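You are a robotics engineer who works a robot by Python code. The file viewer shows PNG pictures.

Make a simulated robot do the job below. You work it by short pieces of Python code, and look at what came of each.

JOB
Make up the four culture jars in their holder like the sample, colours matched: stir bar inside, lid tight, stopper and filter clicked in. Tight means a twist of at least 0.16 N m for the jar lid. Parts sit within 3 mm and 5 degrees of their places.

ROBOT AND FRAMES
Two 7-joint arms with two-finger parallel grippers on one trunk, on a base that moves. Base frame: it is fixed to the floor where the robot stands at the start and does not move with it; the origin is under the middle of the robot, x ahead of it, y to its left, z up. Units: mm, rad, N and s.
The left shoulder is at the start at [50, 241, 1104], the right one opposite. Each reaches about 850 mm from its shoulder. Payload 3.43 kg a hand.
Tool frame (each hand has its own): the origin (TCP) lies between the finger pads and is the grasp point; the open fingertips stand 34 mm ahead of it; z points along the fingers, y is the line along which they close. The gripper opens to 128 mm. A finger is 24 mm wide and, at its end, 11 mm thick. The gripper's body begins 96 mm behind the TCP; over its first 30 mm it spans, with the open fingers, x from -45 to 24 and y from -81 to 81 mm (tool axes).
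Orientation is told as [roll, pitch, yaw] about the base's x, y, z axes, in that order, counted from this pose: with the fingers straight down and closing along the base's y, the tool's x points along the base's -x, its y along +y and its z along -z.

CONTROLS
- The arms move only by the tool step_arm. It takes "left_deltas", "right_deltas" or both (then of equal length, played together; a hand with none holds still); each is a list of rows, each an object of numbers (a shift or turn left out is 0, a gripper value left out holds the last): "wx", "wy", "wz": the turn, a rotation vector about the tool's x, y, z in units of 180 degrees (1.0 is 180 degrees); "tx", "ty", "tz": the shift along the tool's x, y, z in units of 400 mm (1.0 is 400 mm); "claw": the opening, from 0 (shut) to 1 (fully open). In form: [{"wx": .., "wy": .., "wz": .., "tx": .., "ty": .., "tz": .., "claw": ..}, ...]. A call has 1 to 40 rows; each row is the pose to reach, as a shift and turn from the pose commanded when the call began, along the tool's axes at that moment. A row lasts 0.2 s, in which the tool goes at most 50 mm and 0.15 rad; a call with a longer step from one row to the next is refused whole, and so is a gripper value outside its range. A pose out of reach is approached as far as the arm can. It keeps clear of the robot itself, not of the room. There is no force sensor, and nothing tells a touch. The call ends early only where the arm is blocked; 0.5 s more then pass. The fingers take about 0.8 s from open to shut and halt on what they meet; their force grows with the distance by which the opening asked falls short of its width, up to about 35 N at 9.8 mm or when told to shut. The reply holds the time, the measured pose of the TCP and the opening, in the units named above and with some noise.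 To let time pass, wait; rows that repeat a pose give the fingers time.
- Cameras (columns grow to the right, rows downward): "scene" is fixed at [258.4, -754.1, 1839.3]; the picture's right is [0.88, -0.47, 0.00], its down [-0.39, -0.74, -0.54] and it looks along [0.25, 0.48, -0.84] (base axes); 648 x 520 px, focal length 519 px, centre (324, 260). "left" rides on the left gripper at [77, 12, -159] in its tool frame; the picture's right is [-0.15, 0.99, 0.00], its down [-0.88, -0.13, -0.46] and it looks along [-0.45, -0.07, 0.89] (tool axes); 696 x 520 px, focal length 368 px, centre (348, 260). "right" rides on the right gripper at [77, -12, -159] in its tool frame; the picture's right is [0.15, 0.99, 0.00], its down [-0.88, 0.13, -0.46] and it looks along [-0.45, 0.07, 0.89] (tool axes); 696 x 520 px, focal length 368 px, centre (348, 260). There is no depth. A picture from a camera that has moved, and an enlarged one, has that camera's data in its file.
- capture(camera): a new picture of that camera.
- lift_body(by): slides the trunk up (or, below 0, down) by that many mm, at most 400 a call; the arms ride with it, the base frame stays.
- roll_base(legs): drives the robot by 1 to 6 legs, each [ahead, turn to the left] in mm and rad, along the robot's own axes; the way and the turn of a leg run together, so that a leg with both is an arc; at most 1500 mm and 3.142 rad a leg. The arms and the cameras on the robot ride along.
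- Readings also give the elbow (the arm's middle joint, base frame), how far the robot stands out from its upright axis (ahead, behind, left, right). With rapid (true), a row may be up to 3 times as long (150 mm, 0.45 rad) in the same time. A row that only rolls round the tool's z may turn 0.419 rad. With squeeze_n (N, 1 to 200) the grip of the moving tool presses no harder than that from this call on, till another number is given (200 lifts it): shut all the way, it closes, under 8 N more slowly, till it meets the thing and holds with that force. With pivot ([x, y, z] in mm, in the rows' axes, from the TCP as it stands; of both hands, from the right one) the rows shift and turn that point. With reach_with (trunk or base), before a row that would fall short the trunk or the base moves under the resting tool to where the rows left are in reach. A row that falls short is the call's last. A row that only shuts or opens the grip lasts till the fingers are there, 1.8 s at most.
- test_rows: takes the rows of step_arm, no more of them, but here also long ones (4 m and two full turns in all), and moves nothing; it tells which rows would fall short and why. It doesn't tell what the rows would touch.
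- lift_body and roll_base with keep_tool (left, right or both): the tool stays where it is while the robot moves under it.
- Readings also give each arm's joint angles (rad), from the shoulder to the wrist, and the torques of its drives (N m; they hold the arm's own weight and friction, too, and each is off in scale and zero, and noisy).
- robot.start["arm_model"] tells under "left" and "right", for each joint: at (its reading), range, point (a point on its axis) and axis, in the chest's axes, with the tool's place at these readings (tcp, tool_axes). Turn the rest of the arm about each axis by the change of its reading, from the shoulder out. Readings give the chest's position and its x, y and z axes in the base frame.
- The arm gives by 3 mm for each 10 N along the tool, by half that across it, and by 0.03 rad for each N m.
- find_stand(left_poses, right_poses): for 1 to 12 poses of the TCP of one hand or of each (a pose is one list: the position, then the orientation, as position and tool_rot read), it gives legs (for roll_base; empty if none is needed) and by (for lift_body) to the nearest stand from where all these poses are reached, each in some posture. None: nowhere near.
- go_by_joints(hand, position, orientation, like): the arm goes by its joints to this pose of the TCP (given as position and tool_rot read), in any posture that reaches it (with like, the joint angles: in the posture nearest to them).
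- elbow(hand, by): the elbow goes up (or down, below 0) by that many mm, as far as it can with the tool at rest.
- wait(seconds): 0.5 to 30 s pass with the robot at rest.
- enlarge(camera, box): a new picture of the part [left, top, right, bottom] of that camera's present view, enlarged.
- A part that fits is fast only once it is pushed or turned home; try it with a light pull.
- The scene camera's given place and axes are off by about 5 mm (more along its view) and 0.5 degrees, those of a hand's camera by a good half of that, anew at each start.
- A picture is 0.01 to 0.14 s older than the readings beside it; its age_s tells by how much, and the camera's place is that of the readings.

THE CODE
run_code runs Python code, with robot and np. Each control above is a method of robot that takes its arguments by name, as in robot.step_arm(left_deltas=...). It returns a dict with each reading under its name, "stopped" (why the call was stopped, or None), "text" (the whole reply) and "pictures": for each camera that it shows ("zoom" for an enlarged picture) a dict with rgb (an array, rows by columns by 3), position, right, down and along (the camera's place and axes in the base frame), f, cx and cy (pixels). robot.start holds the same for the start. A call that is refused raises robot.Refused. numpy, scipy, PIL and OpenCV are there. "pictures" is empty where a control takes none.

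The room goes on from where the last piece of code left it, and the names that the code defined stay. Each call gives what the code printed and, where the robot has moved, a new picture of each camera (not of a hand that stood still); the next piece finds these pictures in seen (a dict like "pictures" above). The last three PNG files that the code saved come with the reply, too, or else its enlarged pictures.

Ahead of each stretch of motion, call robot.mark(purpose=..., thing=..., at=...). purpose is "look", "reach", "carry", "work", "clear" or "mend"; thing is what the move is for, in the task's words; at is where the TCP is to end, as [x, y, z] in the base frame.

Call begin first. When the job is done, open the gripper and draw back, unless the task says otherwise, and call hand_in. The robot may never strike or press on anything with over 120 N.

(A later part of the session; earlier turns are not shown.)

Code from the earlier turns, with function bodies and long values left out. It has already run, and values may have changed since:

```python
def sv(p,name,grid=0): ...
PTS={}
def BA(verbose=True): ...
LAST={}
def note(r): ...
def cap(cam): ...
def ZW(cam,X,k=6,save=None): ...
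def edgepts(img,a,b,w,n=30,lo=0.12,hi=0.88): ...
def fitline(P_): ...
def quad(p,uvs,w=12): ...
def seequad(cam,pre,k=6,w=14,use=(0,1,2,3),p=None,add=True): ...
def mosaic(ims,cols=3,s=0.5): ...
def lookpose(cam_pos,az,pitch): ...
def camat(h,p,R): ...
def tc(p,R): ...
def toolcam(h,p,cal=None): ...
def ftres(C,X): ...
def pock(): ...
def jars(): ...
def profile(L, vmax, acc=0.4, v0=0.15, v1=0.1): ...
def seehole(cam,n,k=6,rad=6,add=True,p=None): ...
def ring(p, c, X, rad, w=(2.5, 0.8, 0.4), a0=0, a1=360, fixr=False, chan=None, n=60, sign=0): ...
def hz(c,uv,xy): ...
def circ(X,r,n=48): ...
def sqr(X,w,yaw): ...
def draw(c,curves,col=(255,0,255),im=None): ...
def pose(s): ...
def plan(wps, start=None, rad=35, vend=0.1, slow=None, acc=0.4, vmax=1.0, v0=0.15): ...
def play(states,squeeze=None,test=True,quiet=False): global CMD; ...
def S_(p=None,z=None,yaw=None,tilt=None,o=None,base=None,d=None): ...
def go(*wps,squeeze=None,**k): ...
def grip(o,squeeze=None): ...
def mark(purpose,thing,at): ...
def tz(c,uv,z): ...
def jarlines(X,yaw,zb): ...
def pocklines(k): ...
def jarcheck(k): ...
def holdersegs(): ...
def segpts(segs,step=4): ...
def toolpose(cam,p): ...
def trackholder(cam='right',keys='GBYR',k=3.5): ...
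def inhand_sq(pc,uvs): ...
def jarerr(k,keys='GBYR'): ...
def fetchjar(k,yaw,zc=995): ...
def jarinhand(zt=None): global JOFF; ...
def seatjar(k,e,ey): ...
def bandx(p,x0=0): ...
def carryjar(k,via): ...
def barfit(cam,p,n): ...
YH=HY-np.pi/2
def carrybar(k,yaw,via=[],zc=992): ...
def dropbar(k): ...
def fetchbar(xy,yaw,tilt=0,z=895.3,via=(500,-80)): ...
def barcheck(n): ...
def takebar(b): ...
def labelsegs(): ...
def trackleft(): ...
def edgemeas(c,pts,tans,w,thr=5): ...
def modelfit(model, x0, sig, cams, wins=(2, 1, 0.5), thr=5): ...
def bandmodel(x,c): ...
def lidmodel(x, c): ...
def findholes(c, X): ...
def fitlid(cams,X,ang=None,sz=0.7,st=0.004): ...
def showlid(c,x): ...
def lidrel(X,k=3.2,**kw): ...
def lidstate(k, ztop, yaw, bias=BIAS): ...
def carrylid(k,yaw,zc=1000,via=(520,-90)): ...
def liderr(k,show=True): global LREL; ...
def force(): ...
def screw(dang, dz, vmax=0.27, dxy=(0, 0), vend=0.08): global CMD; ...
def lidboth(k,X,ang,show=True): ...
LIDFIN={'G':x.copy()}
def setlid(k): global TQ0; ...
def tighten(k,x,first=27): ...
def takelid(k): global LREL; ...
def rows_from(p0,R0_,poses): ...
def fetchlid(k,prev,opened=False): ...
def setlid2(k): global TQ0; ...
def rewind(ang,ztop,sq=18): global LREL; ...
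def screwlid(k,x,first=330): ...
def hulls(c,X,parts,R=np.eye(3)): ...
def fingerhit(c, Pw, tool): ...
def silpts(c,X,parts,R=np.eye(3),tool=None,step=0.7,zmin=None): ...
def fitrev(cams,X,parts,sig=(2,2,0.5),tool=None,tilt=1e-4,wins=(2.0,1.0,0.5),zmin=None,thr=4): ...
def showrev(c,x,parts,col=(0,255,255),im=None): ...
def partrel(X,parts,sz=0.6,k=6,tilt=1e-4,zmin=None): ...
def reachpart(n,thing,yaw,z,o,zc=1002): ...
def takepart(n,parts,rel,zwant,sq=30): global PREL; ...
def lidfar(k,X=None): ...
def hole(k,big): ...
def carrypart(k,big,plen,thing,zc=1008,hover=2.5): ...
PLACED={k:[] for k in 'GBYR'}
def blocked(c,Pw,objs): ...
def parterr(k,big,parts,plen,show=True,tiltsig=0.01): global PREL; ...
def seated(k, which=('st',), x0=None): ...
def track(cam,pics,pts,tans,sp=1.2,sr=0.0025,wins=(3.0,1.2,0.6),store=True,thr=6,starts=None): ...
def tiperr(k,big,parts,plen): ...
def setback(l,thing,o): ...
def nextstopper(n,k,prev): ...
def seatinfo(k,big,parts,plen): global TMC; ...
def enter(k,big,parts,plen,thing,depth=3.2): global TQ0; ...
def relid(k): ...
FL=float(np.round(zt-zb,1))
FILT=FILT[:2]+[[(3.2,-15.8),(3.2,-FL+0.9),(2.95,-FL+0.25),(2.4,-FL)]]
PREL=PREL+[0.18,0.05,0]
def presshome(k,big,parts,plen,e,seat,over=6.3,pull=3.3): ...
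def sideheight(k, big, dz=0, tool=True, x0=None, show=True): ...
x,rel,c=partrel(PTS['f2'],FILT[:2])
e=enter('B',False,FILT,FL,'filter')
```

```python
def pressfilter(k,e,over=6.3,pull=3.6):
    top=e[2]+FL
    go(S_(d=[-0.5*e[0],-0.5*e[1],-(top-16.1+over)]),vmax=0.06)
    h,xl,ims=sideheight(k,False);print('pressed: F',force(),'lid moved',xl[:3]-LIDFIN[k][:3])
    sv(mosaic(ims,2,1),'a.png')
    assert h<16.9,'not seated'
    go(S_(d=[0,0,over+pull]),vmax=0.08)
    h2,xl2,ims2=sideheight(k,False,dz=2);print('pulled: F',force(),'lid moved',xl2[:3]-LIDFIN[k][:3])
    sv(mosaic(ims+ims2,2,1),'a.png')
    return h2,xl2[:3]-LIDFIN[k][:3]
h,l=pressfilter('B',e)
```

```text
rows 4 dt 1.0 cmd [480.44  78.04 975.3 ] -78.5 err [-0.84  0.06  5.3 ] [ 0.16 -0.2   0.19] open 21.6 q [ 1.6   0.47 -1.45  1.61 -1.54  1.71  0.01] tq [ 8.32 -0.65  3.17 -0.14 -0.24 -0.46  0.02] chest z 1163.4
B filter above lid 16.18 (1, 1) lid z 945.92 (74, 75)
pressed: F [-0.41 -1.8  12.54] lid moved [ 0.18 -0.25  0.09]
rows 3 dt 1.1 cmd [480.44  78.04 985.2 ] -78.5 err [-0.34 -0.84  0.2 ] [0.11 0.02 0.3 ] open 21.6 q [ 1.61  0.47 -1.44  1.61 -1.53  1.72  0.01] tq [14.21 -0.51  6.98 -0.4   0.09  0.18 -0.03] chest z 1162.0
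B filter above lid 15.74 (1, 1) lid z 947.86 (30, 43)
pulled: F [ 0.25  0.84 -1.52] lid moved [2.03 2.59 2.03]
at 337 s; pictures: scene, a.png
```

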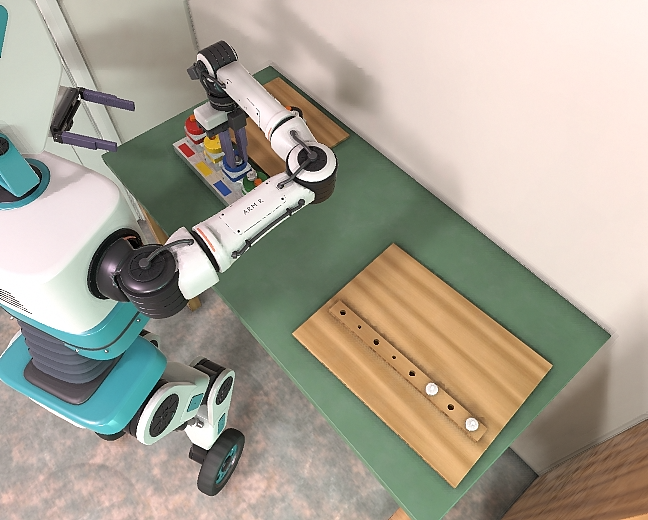

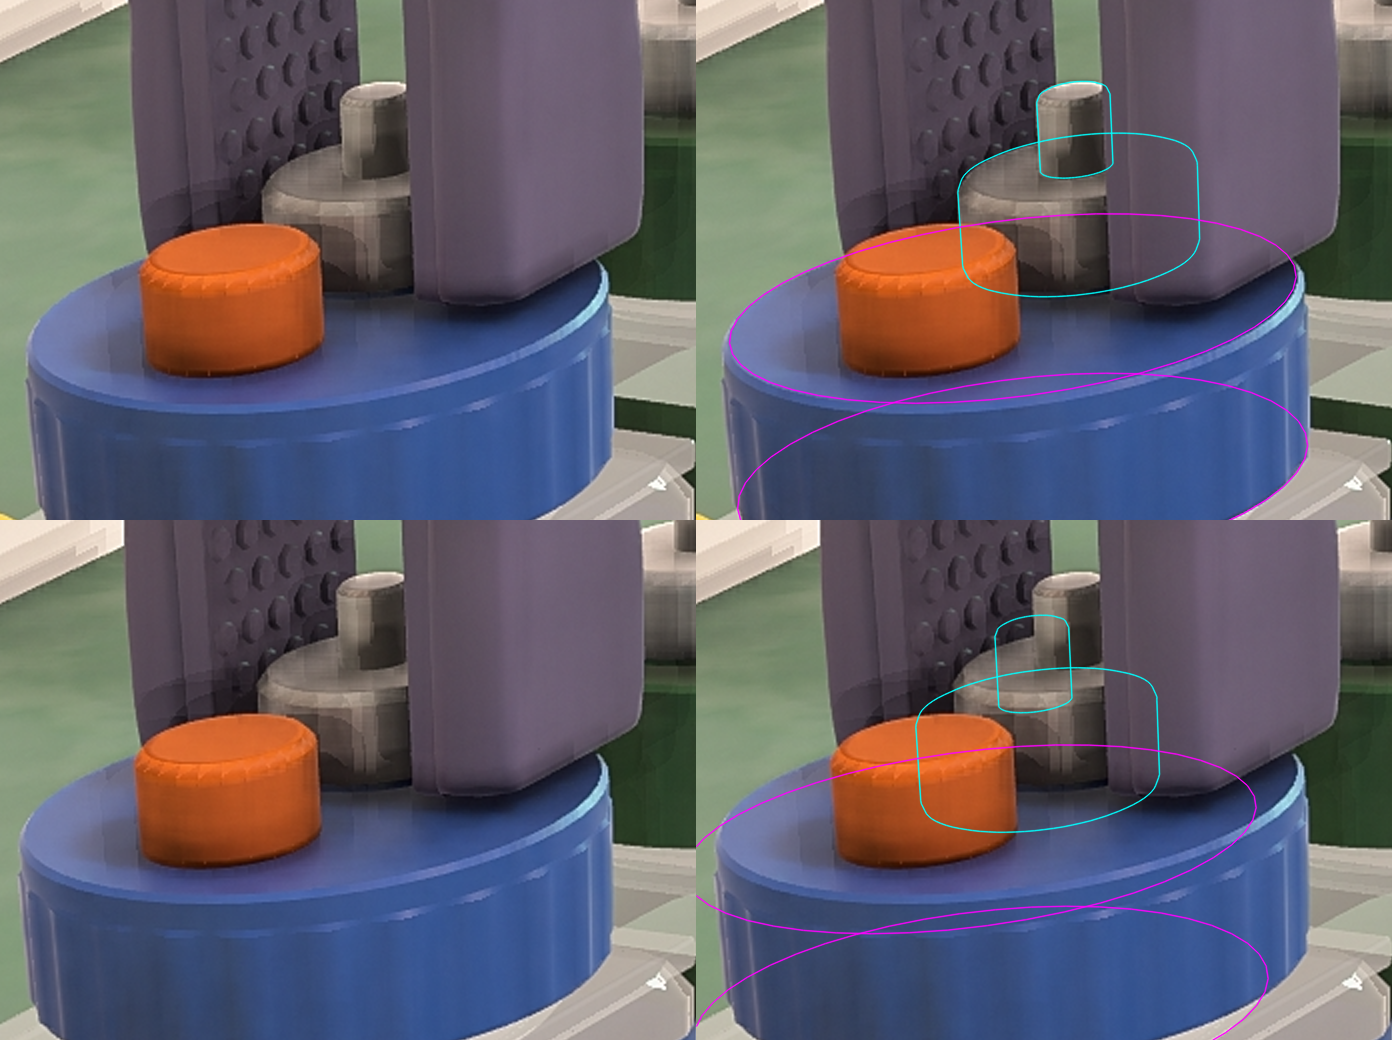

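```python
h2,xl2,ims2=sideheight('B',False,dz=4.8);print(xl2[:3]-LIDFIN['B'][:3])
sv(mosaic(ims2,2,1),'a.png')
```

```text
B filter above lid 16.04 (1, 1) lid z 950.77 (70, 75)
[ 0.05 -0.88  4.94]
at 337 s; pictures: a.png
```

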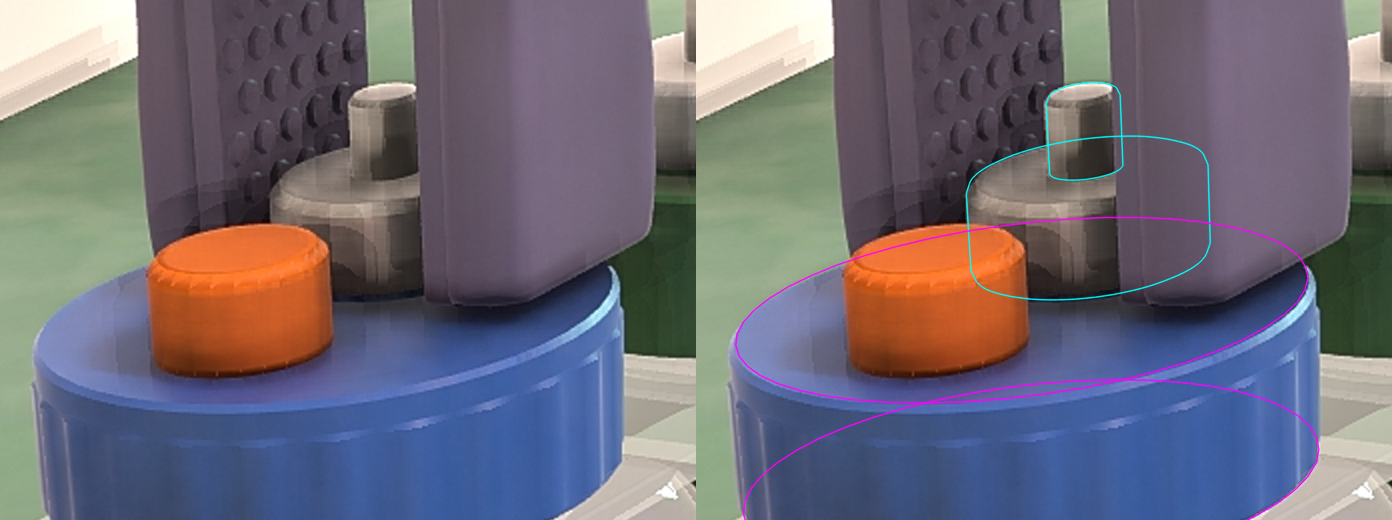

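```python
setback(np.array([0.05,-0.6,4.9]),'filter',31)
PLACED['B']=PLACED['B'][:1]+[(hole('B',False)+[0,0,16.2],FILT[:2])]
reachpart('f3','filter',YH,904.8,38,zc=1014)
x,rel,c=partrel(PTS['f3'],FILT[:2])
sv(showrev(c,x,FILT[:2]),'a.png')
```

```text
rows 3 dt 1.2 cmd [480.41  78.4  979.6 ] -78.5 err [ 0.49 -1.5   0.8 ] [ 0.02 -0.11  0.3 ] open 31.4 q [ 1.6   0.47 -1.45  1.62 -1.54  1.71  0.01] tq [12.94 -0.57  5.89 -0.65 -0.07  0.03  0.01] chest z 1162.1
rows 22 dt 4.8 cmd [ 594.82 -568.43  904.8 ] -78.5 err [ 0.38 -1.17 -0.2 ] [ 0.24 -0.01 -0.04] open 38.4 q [ 1.54  2.03 -1.64  1.53 -1.55  1.48 -1.64] tq [-0.81  0.39  6.5   0.08  0.    0.    0.04] chest z 1165.3
part [ 595.3 -569.3  883.8] [-0. -0.] (125, 125) in tool [ 1.13 -0.47 20.48]
at 343 s; pictures: scene, right, a.png
```

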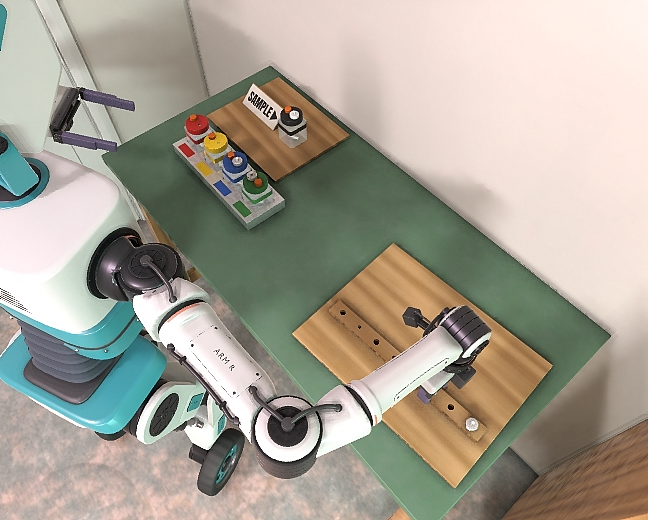

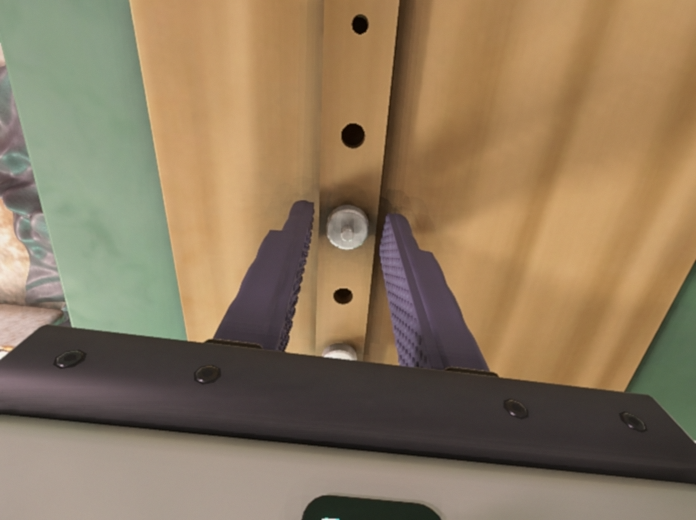

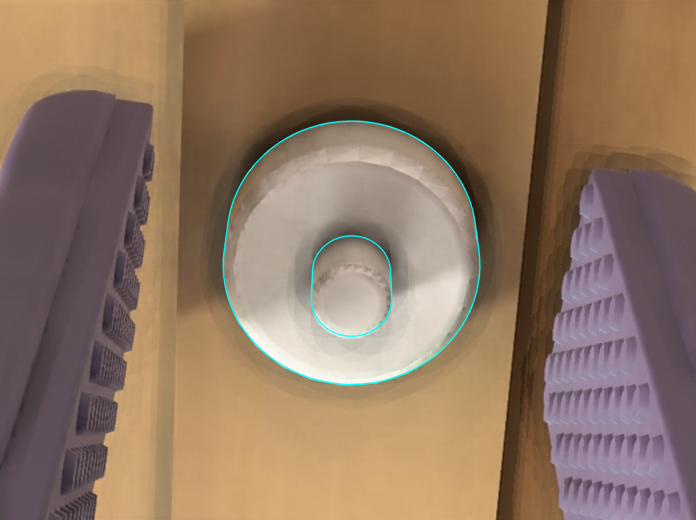

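```python
takepart('f3',FILT[:2],rel,20.4)
trackleft(); relid('Y')
print(hole('Y',False),hole('Y',True))
```

```text
rows 2 dt 1.4 cmd [ 594.32 -567.84  904.74] -78.5 err [ 0.48 -2.26 -0.04] [ 0.12 -0.03 -0.04] open 21.6 q [ 1.54  2.03 -1.64  1.54 -1.55  1.48 -1.64] tq [-0.42  0.41  6.69 -0.24  0.    0.02  0.01] chest z 1165.3
part [ 596.29 -568.48  883.93] [0. 0.] (68, 68) in tool [-0.26  0.01 20.24]
Y lid [462.68 171.55 945.79] ang -257.7 (201, 213) change [-0.02  0.02 -0.14]
[465.23 159.83 945.79] [459.91 184.25 945.79]
at 344 s; pictures: scene, right, a.png
```

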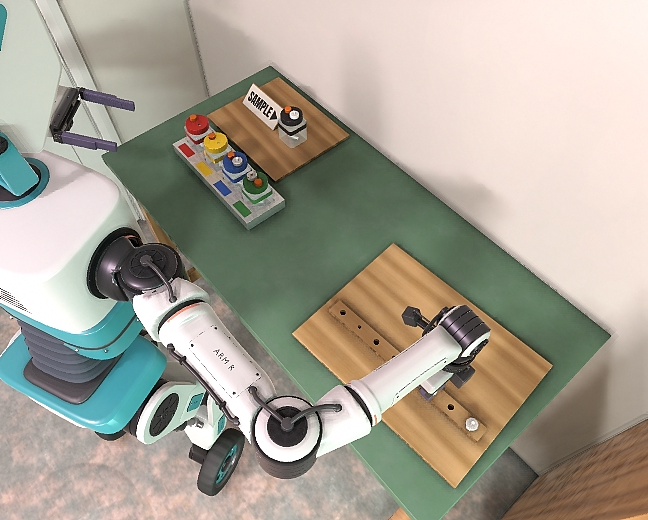

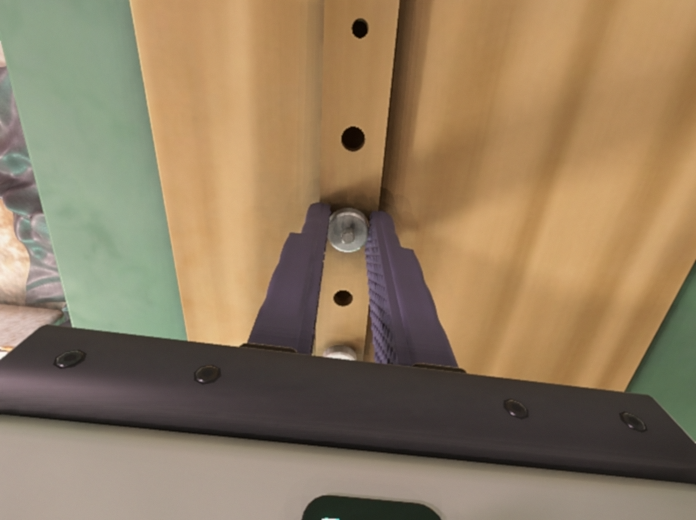

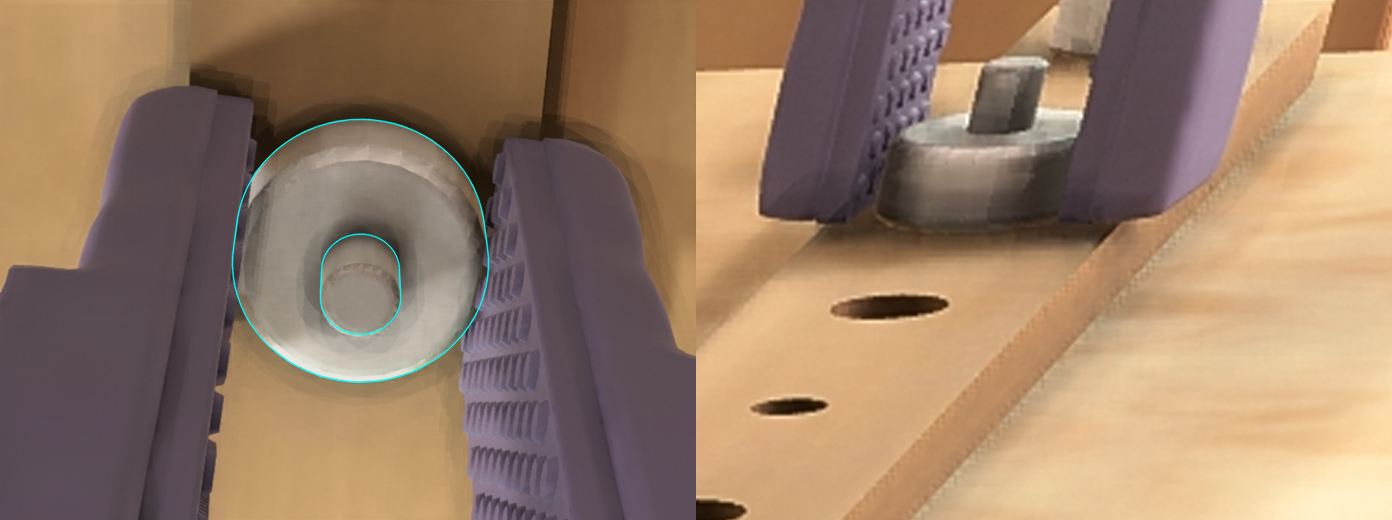

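```python
PREL=PREL+[0.4,0,-0.6]
carrypart('Y',False,FL,'filter',hover=2.4,zc=1017)
e,x=parterr('Y',False,FILT,FL)
```

```text
rows 25 dt 5.3 cmd [464.26 159.59 991.13] -78.5 err [-0.66 -1.19 -0.63] [ 0.12 -0.03 -0.04] open 21.6 q [ 1.63  0.2  -1.46  1.29 -1.55  1.71 -0.03] tq [14.55  0.36  6.48  0.19 -0.05 -0.06  0.04] chest z 1165.1
track right shift [0.4  0.41 0.35] turn [-0.01 -0.04  0.  ] n 216 inl 200 rms 0.08
lid moved [-0.1 -0.  -0. ] (44, 44) | part (89, 105) tilt [0.28 0.51] in tool [ 0.11  0.01 19.15] | TIP-HOLE [-0.6  -0.53  3.65] | tool-cmd [ 0.51 -0.57  0.46]
at 349 s; pictures: scene, right, a.png
```

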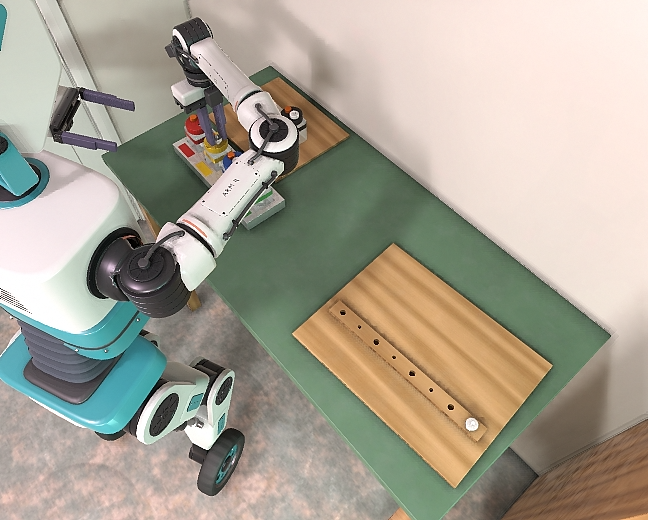

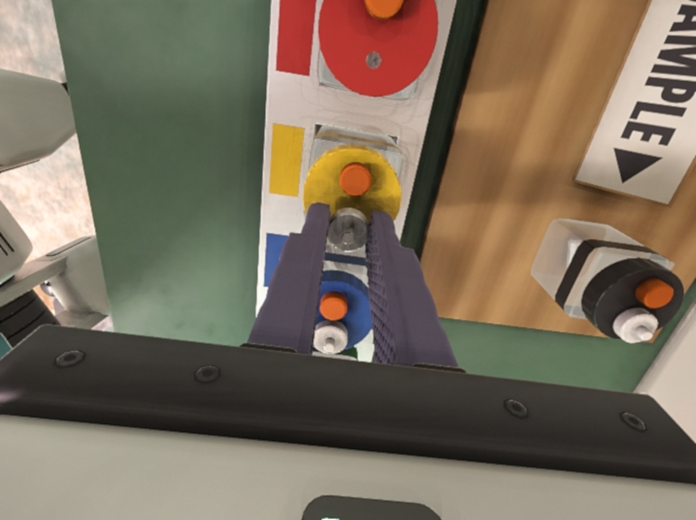

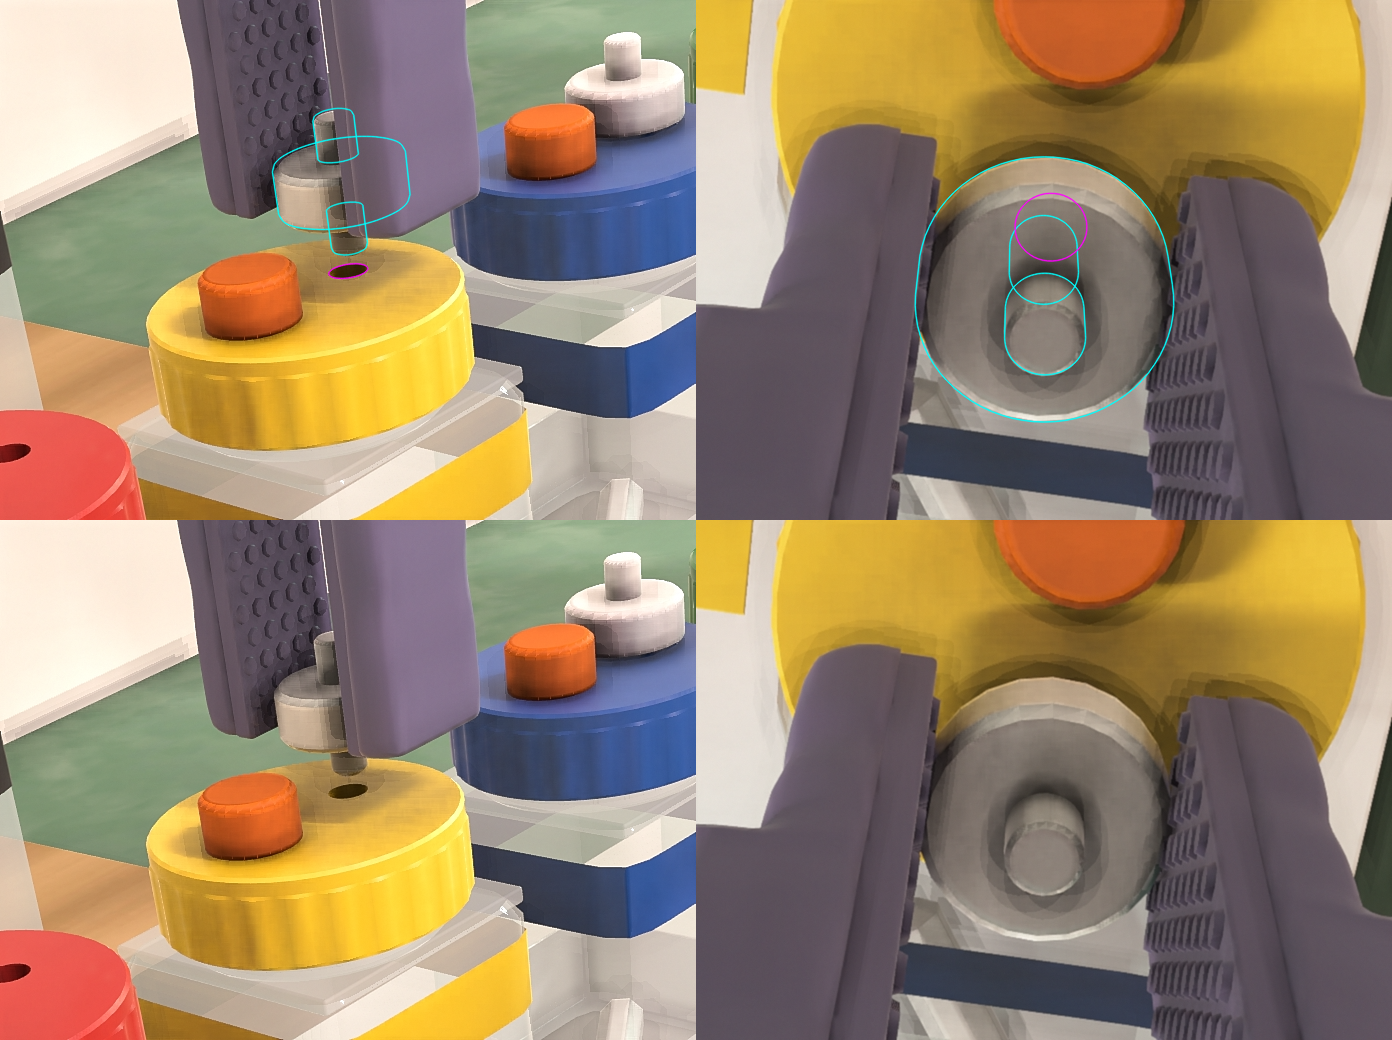

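```python
e=enter('Y',False,FILT,FL,'filter')
```

```text
track right shift [0.79 0.17 0.38] turn [ 0.05  0.1  -0.1 ] n 214 inl 204 rms 0.08
lid moved [ 0.25 -0.24 -0.1 ] (88, 90) | by hand: top-hole [-0.36 -0.62 26.79] | seen: top-hole [-0.76 -0.39 25.91] (25, 29) | tool-cmd [ 0.91 -0.81  0.51] | F [0. 0. 0.]
rows 3 dt 0.9 cmd [464.52 159.7  988.64] -78.5 err [ 1.08 -2.3   0.36] [ 0.24 -0.01 -0.04] open 21.6 q [ 1.63  0.2  -1.46  1.3  -1.55  1.7  -0.04] tq [14.67  0.28  6.1  -0.2  -0.04 -0.04  0.03] chest z 1165.1
track right shift [0.41 0.46 0.11] turn [ 0.09  0.03 -0.05] n 224 inl 207 rms 0.09
lid moved [ 0.24 -0.25 -0.09] (69, 71) | by hand: top-hole [ 0.67 -1.55 23.67] | seen: top-hole [ 0.4  -1.35 22.57] (26, 28) | tool-cmd [ 1.66 -1.86 -0.11] | F [-0.09  0.1   0.64]
tip [ 0.67 -1.55  0.67]
rows 1 dt 0.4 cmd [464.13 160.23 989.27] -78.5 err [ 0.37 -1.53 -0.97] [ 0.1   0.08 -0.04] open 21.6 q [ 1.63  0.2  -1.46  1.29 -1.55  1.7  -0.04] tq [14.95 -0.41  6.21 -0.26 -0.08  0.03  0.03] chest z 1165.1
track right shift [ 0.48 -0.76  0.62] turn [ 0.06  0.06 -0.08] n 218 inl 214 rms 0.08
lid moved [ 0.15 -0.2  -0.02] (53, 53) | by hand: top-hole [ 0.31 -0.26 23.5 ] | seen: top-hole [ 0.15 -0.08 22.26] (25, 30) | tool-cmd [ 1.63 -1.03 -0.84] | F [-0.17  0.28  0.1 ]
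tip [ 0.31 -0.26  0.5 ]
rows 3 dt 0.9 cmd [464.   160.05 985.57] -78.5 err [-0.1  -1.15 -0.87] [ 0.12 -0.03 -0.04] open 21.6 q [ 1.62  0.2  -1.46  1.29 -1.56  1.7  -0.03] tq [14.75 -0.58  6.27  0.18 -0.03  0.01  0.06] chest z 1165.1
track right shift [0.48 0.77 0.78] turn [ 0.14  0.07 -0.13] n 221 inl 202 rms 0.08
lid moved [ 0.16 -0.22 -0.04] (48, 49) | by hand: top-hole [-0.46  0.37 20.61] | seen: top-hole [-0.52  0.46 20.43] (27, 28) | tool-cmd [ 0.99 -0.25 -0.05] | F [0.11 0.22 0.19]
tip [-0.46  0.37 -2.39]
at 351 s; pictures: scene, right, a.png
```

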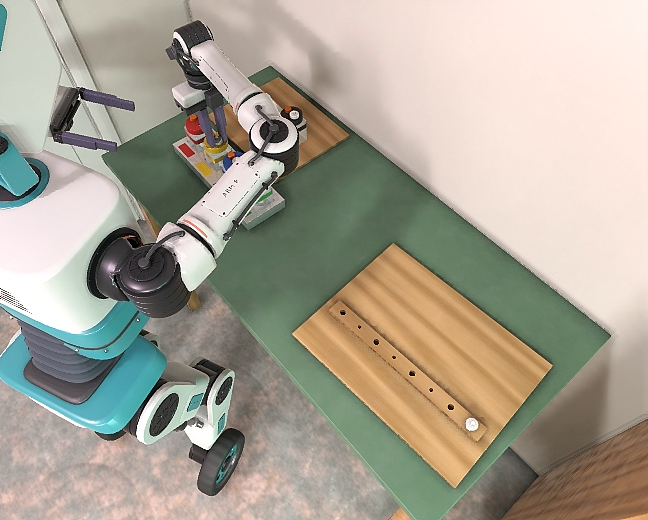

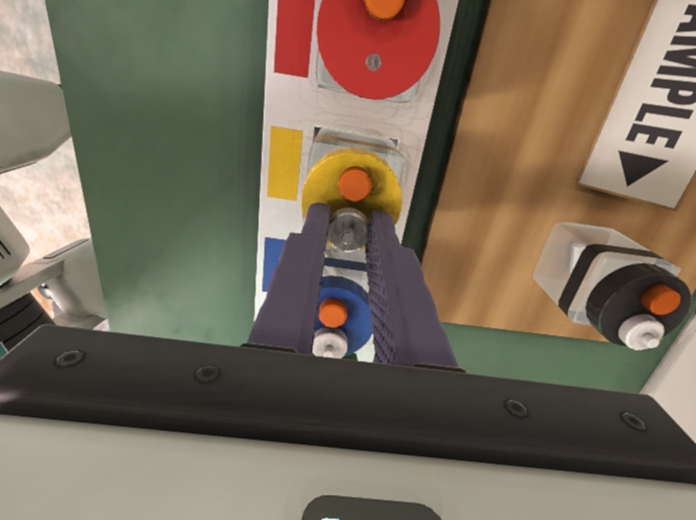

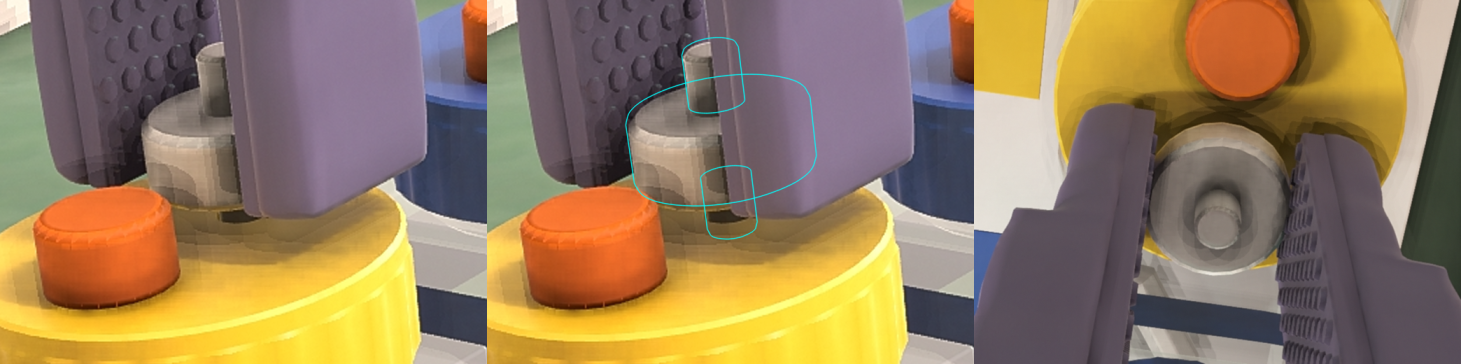

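```python
def pressfilter(k,e,over=6.3,pull=3.0):
    top=e[2]+FL
    go(S_(d=[-0.5*e[0],-0.5*e[1],-(top-16.1+over)]),vmax=0.06)
    h,xl,ims=sideheight(k,False);print('pressed: F',force(),'lid moved',xl[:3]-LIDFIN[k][:3]);z1=LAST['right']['p'][2]
    sv(mosaic(ims,2,1),'a.png')
    assert h<16.9 and force()[2]>8,'not seated'
    go(S_(d=[0,0,over+pull]),vmax=0.08)
    h2,xl2,ims2=sideheight(k,False,dz=max(LAST['right']['p'][2]-z1,1));print('pulled: F',force(),'lid moved',xl2[:3]-LIDFIN[k][:3])
    sv(mosaic(ims+ims2,2,1),'a.png')
    return h2,xl2[:3]-LIDFIN[k][:3]
h,l=pressfilter('Y',e-[0,0,0.2])
```

```text
rows 4 dt 1.1 cmd [464.23 159.86 974.96] -78.5 err [-1.33 -0.46  6.44] [ 0.26 -0.12 -0.04] open 21.6 q [ 1.61  0.2  -1.47  1.3  -1.56  1.69 -0.03] tq [ 8.41 -0.28  2.65  0.19 -0.12 -0.58  0.03] chest z 1164.8
Y filter above lid 16.30 (0, 0) lid z 945.73 (67, 73)
pressed: F [ 0.01 -2.06 13.99] lid moved [-0.34 -0.03 -0.06]
rows 3 dt 1.0 cmd [464.23 159.86 984.26] -78.5 err [ 0.77 -0.26 -1.06] [0.17 0.03 0.19] open 21.6 q [ 1.62  0.2  -1.46  1.29 -1.55  1.7  -0.04] tq [15.23  0.56  6.76 -0.41 -0.17  0.04  0.02] chest z 1164.7
Y filter above lid 16.30 (0, 0) lid z 948.49 (70, 73)
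pulled: F [-0.56  0.28 -1.33] lid moved [ 0.42 -0.24  2.7 ]
at 353 s; pictures: scene, a.png
```

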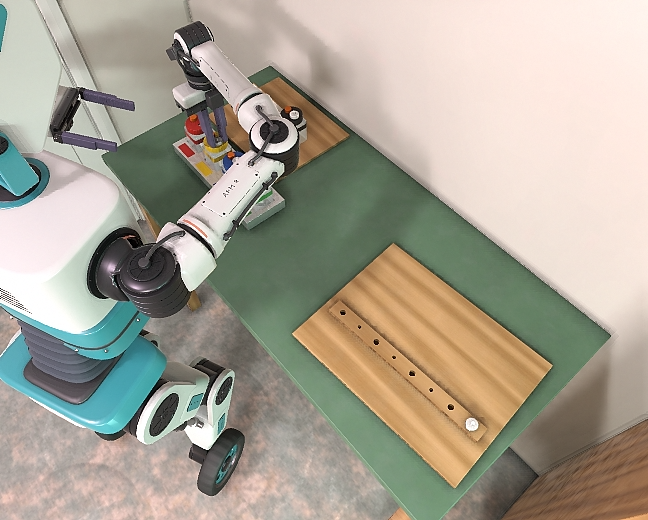

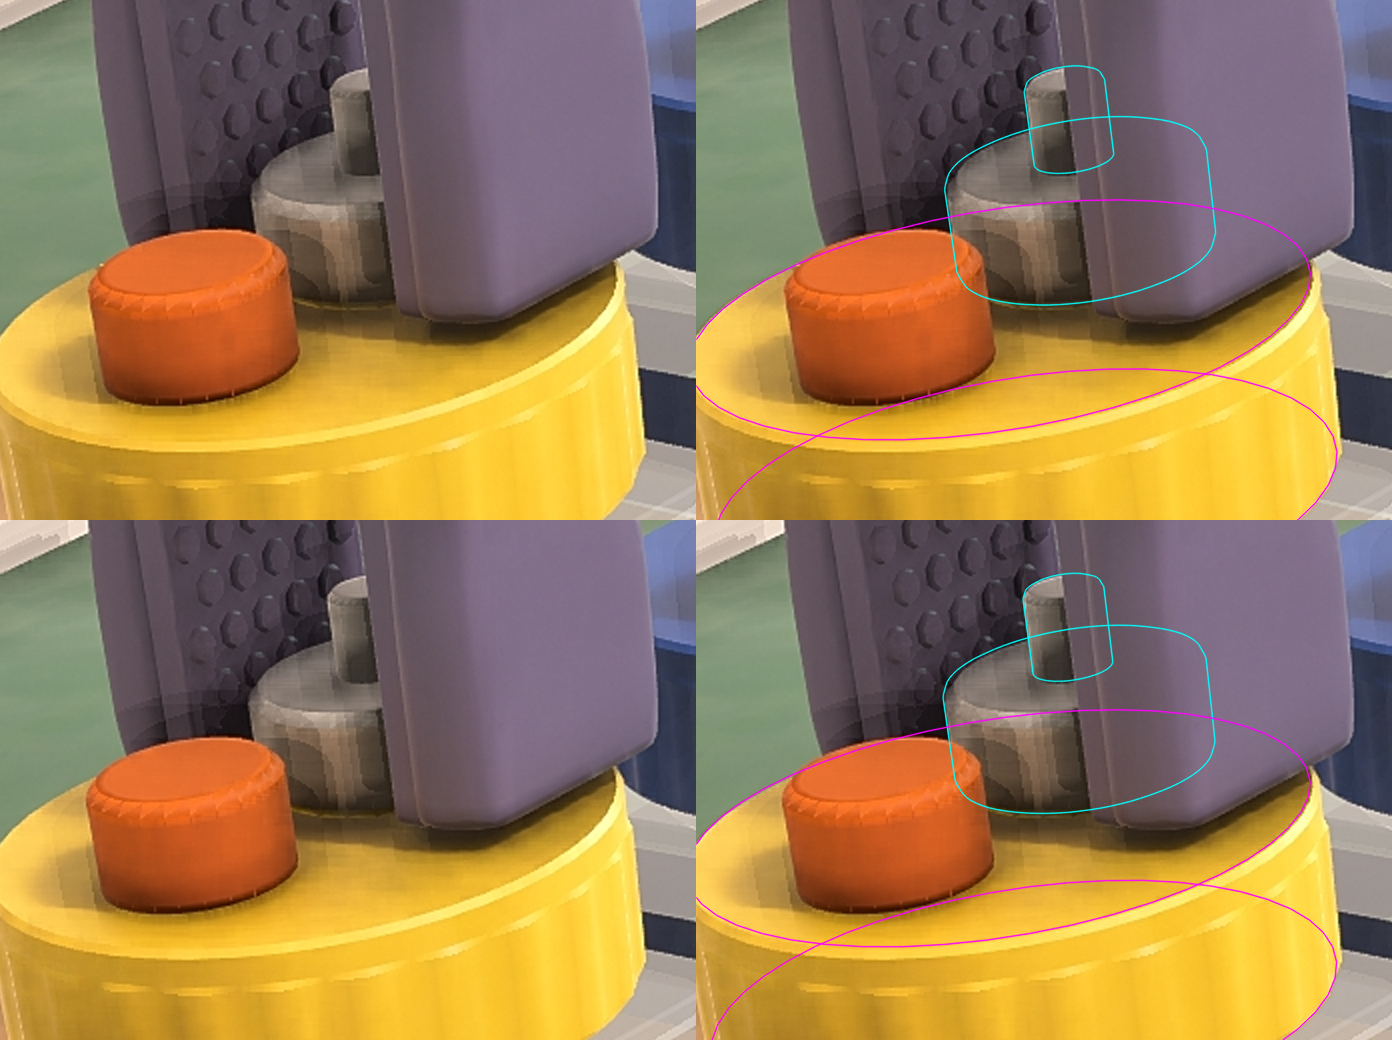

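```python
setback(l,'filter',31)
PLACED['Y']=PLACED['Y'][:1]+[(hole('Y',False)+[0,0,16.2],FILT[:2])]
reachpart('f4','filter',YH,904.6,38,zc=1014)
x,rel,c=partrel(PTS['f4'],FILT[:2])
sv(showrev(c,x,FILT[:2]),'a.png')
```

```text
rows 3 dt 1.0 cmd [463.98 160.01 980.85] -78.5 err [ 1.02 -2.61 -0.55] [0.11 0.02 0.08] open 31.6 q [ 1.61  0.2  -1.47  1.29 -1.56  1.69 -0.04] tq [14.75  0.06  6.32  0.14 -0.05 -0.02  0.05] chest z 1164.8
rows 26 dt 5.7 cmd [ 622.5  -657.58  904.6 ] -78.5 err [-0.4  -1.22 -0.1 ] [-0.13 -0.2   0.19] open 38.0 q [ 1.54  1.91 -1.66  1.07 -1.51  1.48 -1.98] tq [ 0.24 -0.02  5.62 -0.75  0.07 -0.05 -0.03] chest z 1166.3
part [ 622.66 -658.53  883.35] [-0. -0.] (125, 125) in tool [ 0.11  0.57 20.27]
at 360 s; pictures: scene, right, a.png
```

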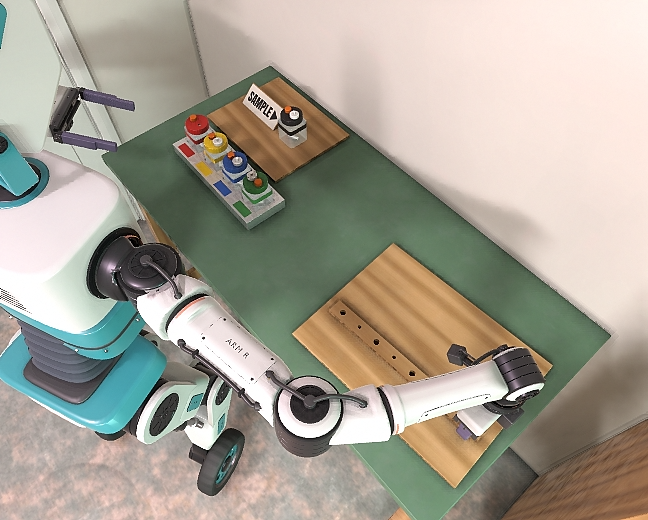

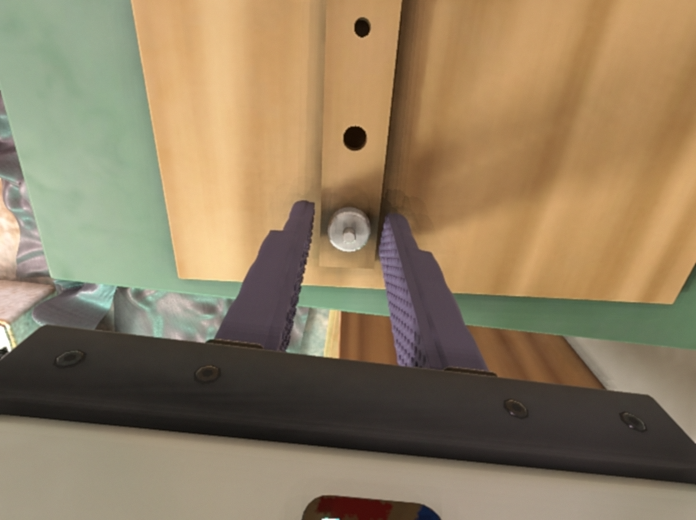

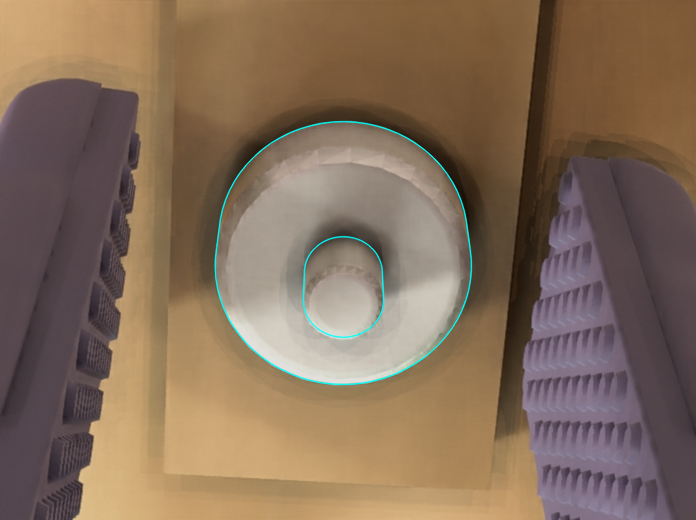

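```python
takepart('f4',FILT[:2],rel,20.4)
trackleft(); relid('R')
print(hole('R',False),hole('R',True))
```

```text
rows 2 dt 1.5 cmd [ 622.93 -657.43  904.71] -78.5 err [ 0.47 -0.37  0.09] [-0.08 -0.19  0.19] open 21.5 q [ 1.54  1.91 -1.64  1.07 -1.52  1.49 -1.98] tq [-0.41  0.06  5.72 -0.58  0.08 -0.11 -0.02] chest z 1160.5
part [ 624.07 -658.4   884.39] [-0.  0.] (69, 69) in tool [-0.25 -0.01 20.73]
R lid [445.56 252.01 945.85] ang -258.2 (204, 214) change [-0.02 -0.   -0.1 ]
[448.01 240.27 945.85] [442.9  264.74 945.85]
at 362 s; pictures: scene, right, a.png
```

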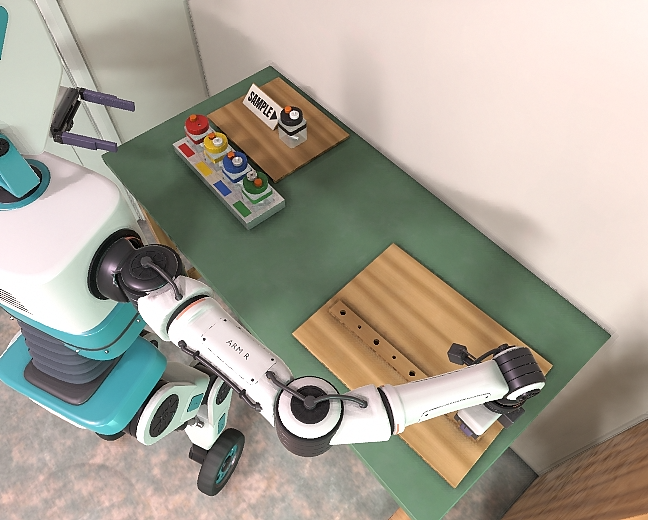

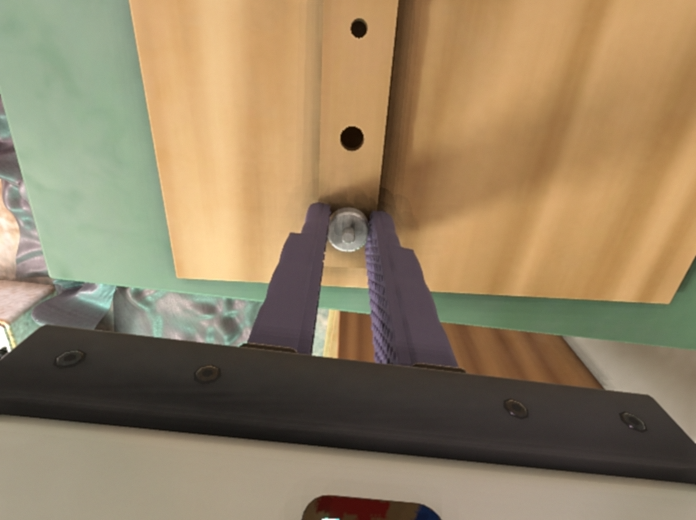

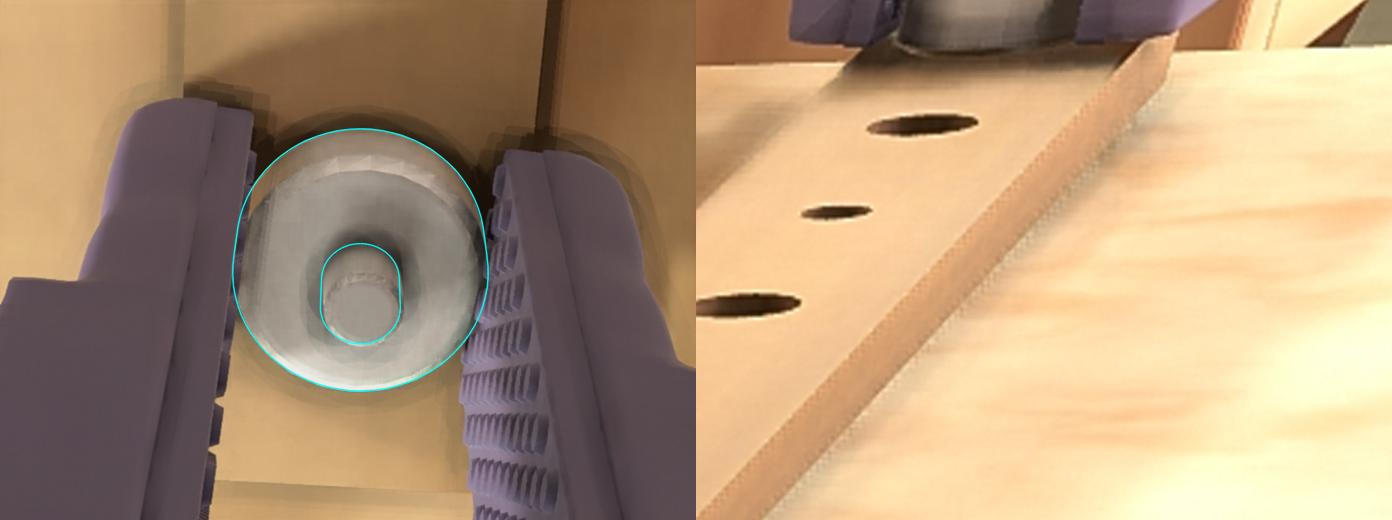

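```python
PREL=PREL+[0.3,0,-0.6]
carrypart('R',False,FL,'filter',hover=2.2,zc=1017)
e,x=parterr('R',False,FILT,FL)
```

```text
rows 28 dt 6.0 cmd [447.04 240.11 991.48] -78.5 err [ 0.26 -1.31  0.12] [-0.13 -0.2   0.19] open 21.5 q [ 1.66 -0.13 -1.49  0.81 -1.56  1.69 -0.19] tq [14.92  0.59  4.64  0.13 -0.07 -0.08  0.06] chest z 1162.6
track right shift [-0.41  1.37 -0.24] turn [ 0.03 -0.08  0.04] n 231 inl 209 rms 0.07
lid moved [-0.07  0.04 -0.03] (40, 40) | part (79, 92) tilt [0.52 0.56] in tool [ 0.18 -0.   19.38] | TIP-HOLE [-0.38  0.02  3.05] | tool-cmd [ 0.77 -0.13 -0.23]
at 368 s; pictures: scene, right, a.png
```

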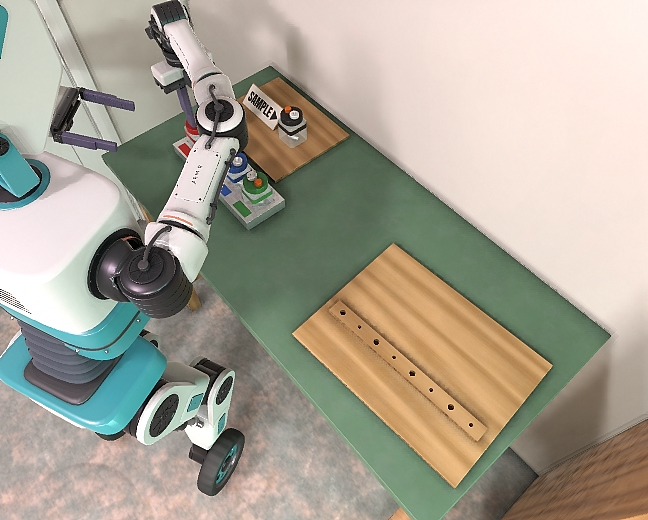

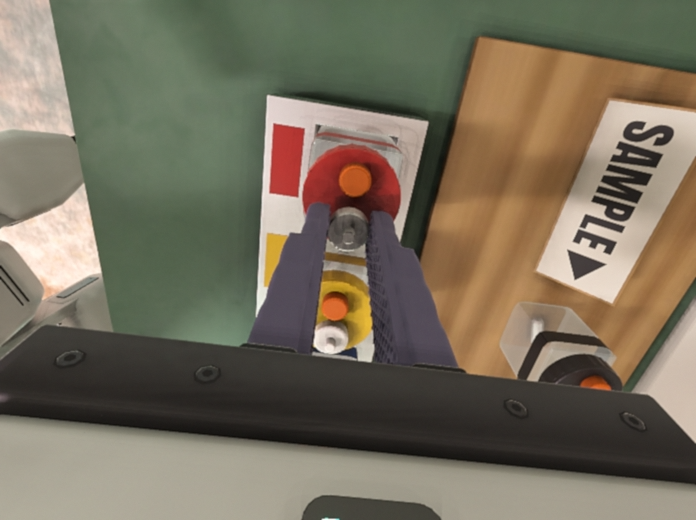

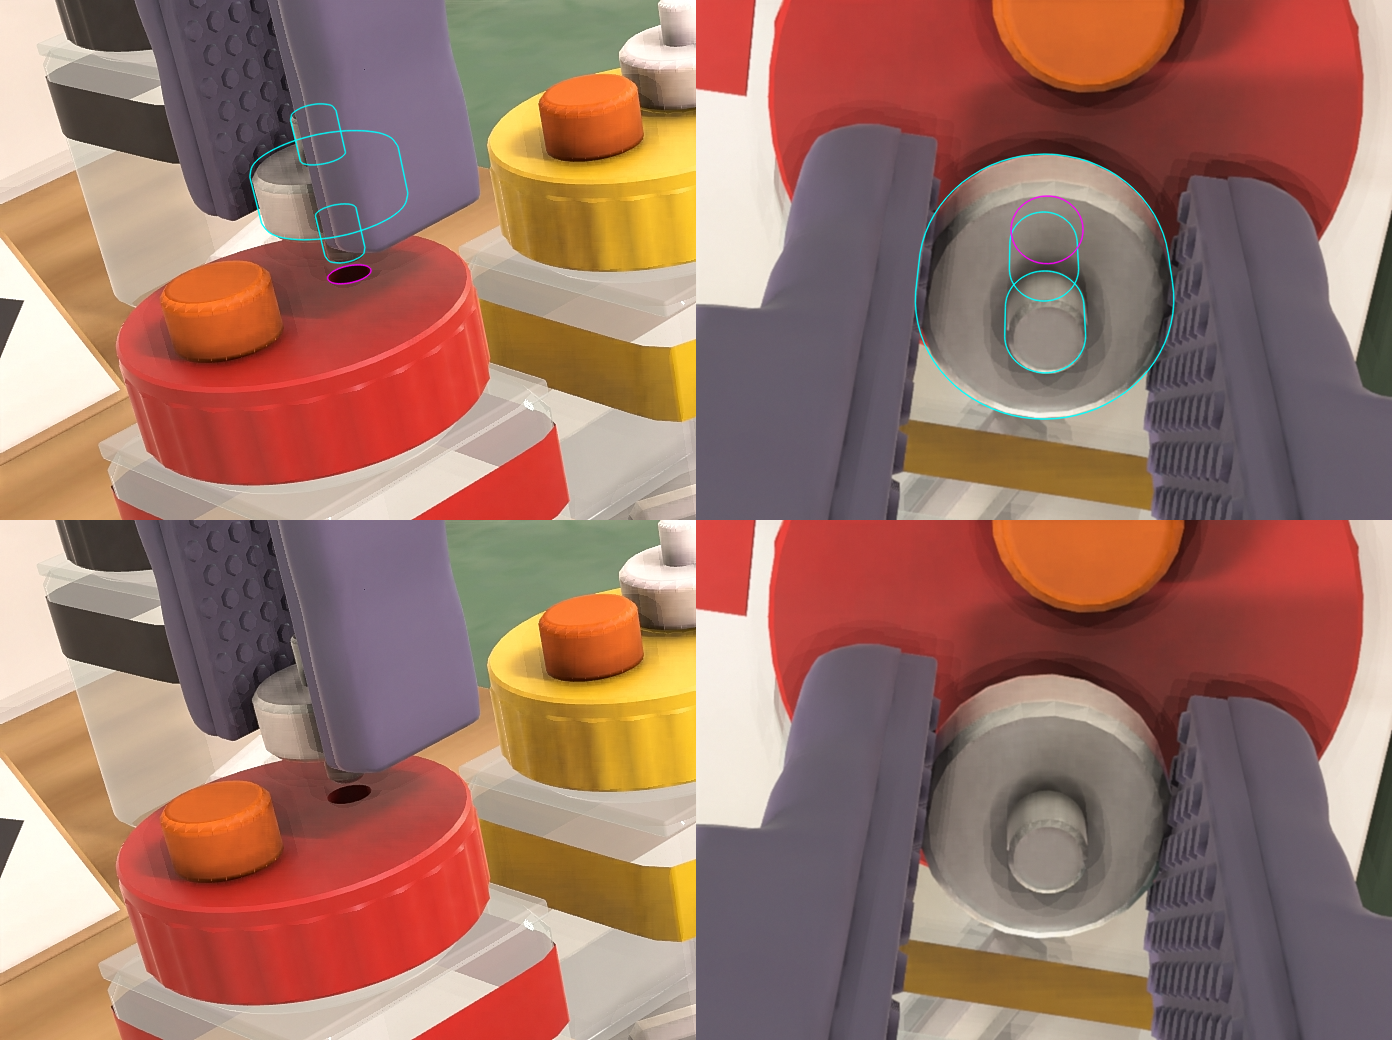

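```python
TQ0=LAST['right']['tq'].copy()
mark('work','filter',S_(d=[0,0,-10]))
c=np.array([0.35,0.0,0])
go(S_(d=c+[0,0,-1.5]),S_(d=c+[0,0,-(e[2]+3.0)]),rad=0.3,vmax=0.04)
e=tiperr('R',False,FILT,FL);print('tip',e)
```

```text
rows 4 dt 0.9 cmd [447.39 240.11 985.43] -78.5 err [-1.09 -2.11  0.67] [-0.13 -0.2   0.19] open 21.5 q [ 1.65 -0.13 -1.49  0.81 -1.56  1.68 -0.19] tq [15.37 -0.1   4.76 -0.37 -0.05 -0.03  0.  ] chest z 1162.6
track right shift [-0.16  1.13 -1.22] turn [ 0.02  0.09 -0.08] n 230 inl 224 rms 0.07
lid moved [ 0.21 -0.16 -0.05] (50, 54) | by hand: top-hole [ 0.11 -0.29 20.48] | seen: top-hole [-0.29 -0.22 19.23] (14, 19) | tool-cmd [ 0.97 -0.48  0.22] | F [ 0.1   0.15 -0.78]
tip [ 0.11 -0.29 -2.52]
at 369 s; pictures: scene, right, a.png
```

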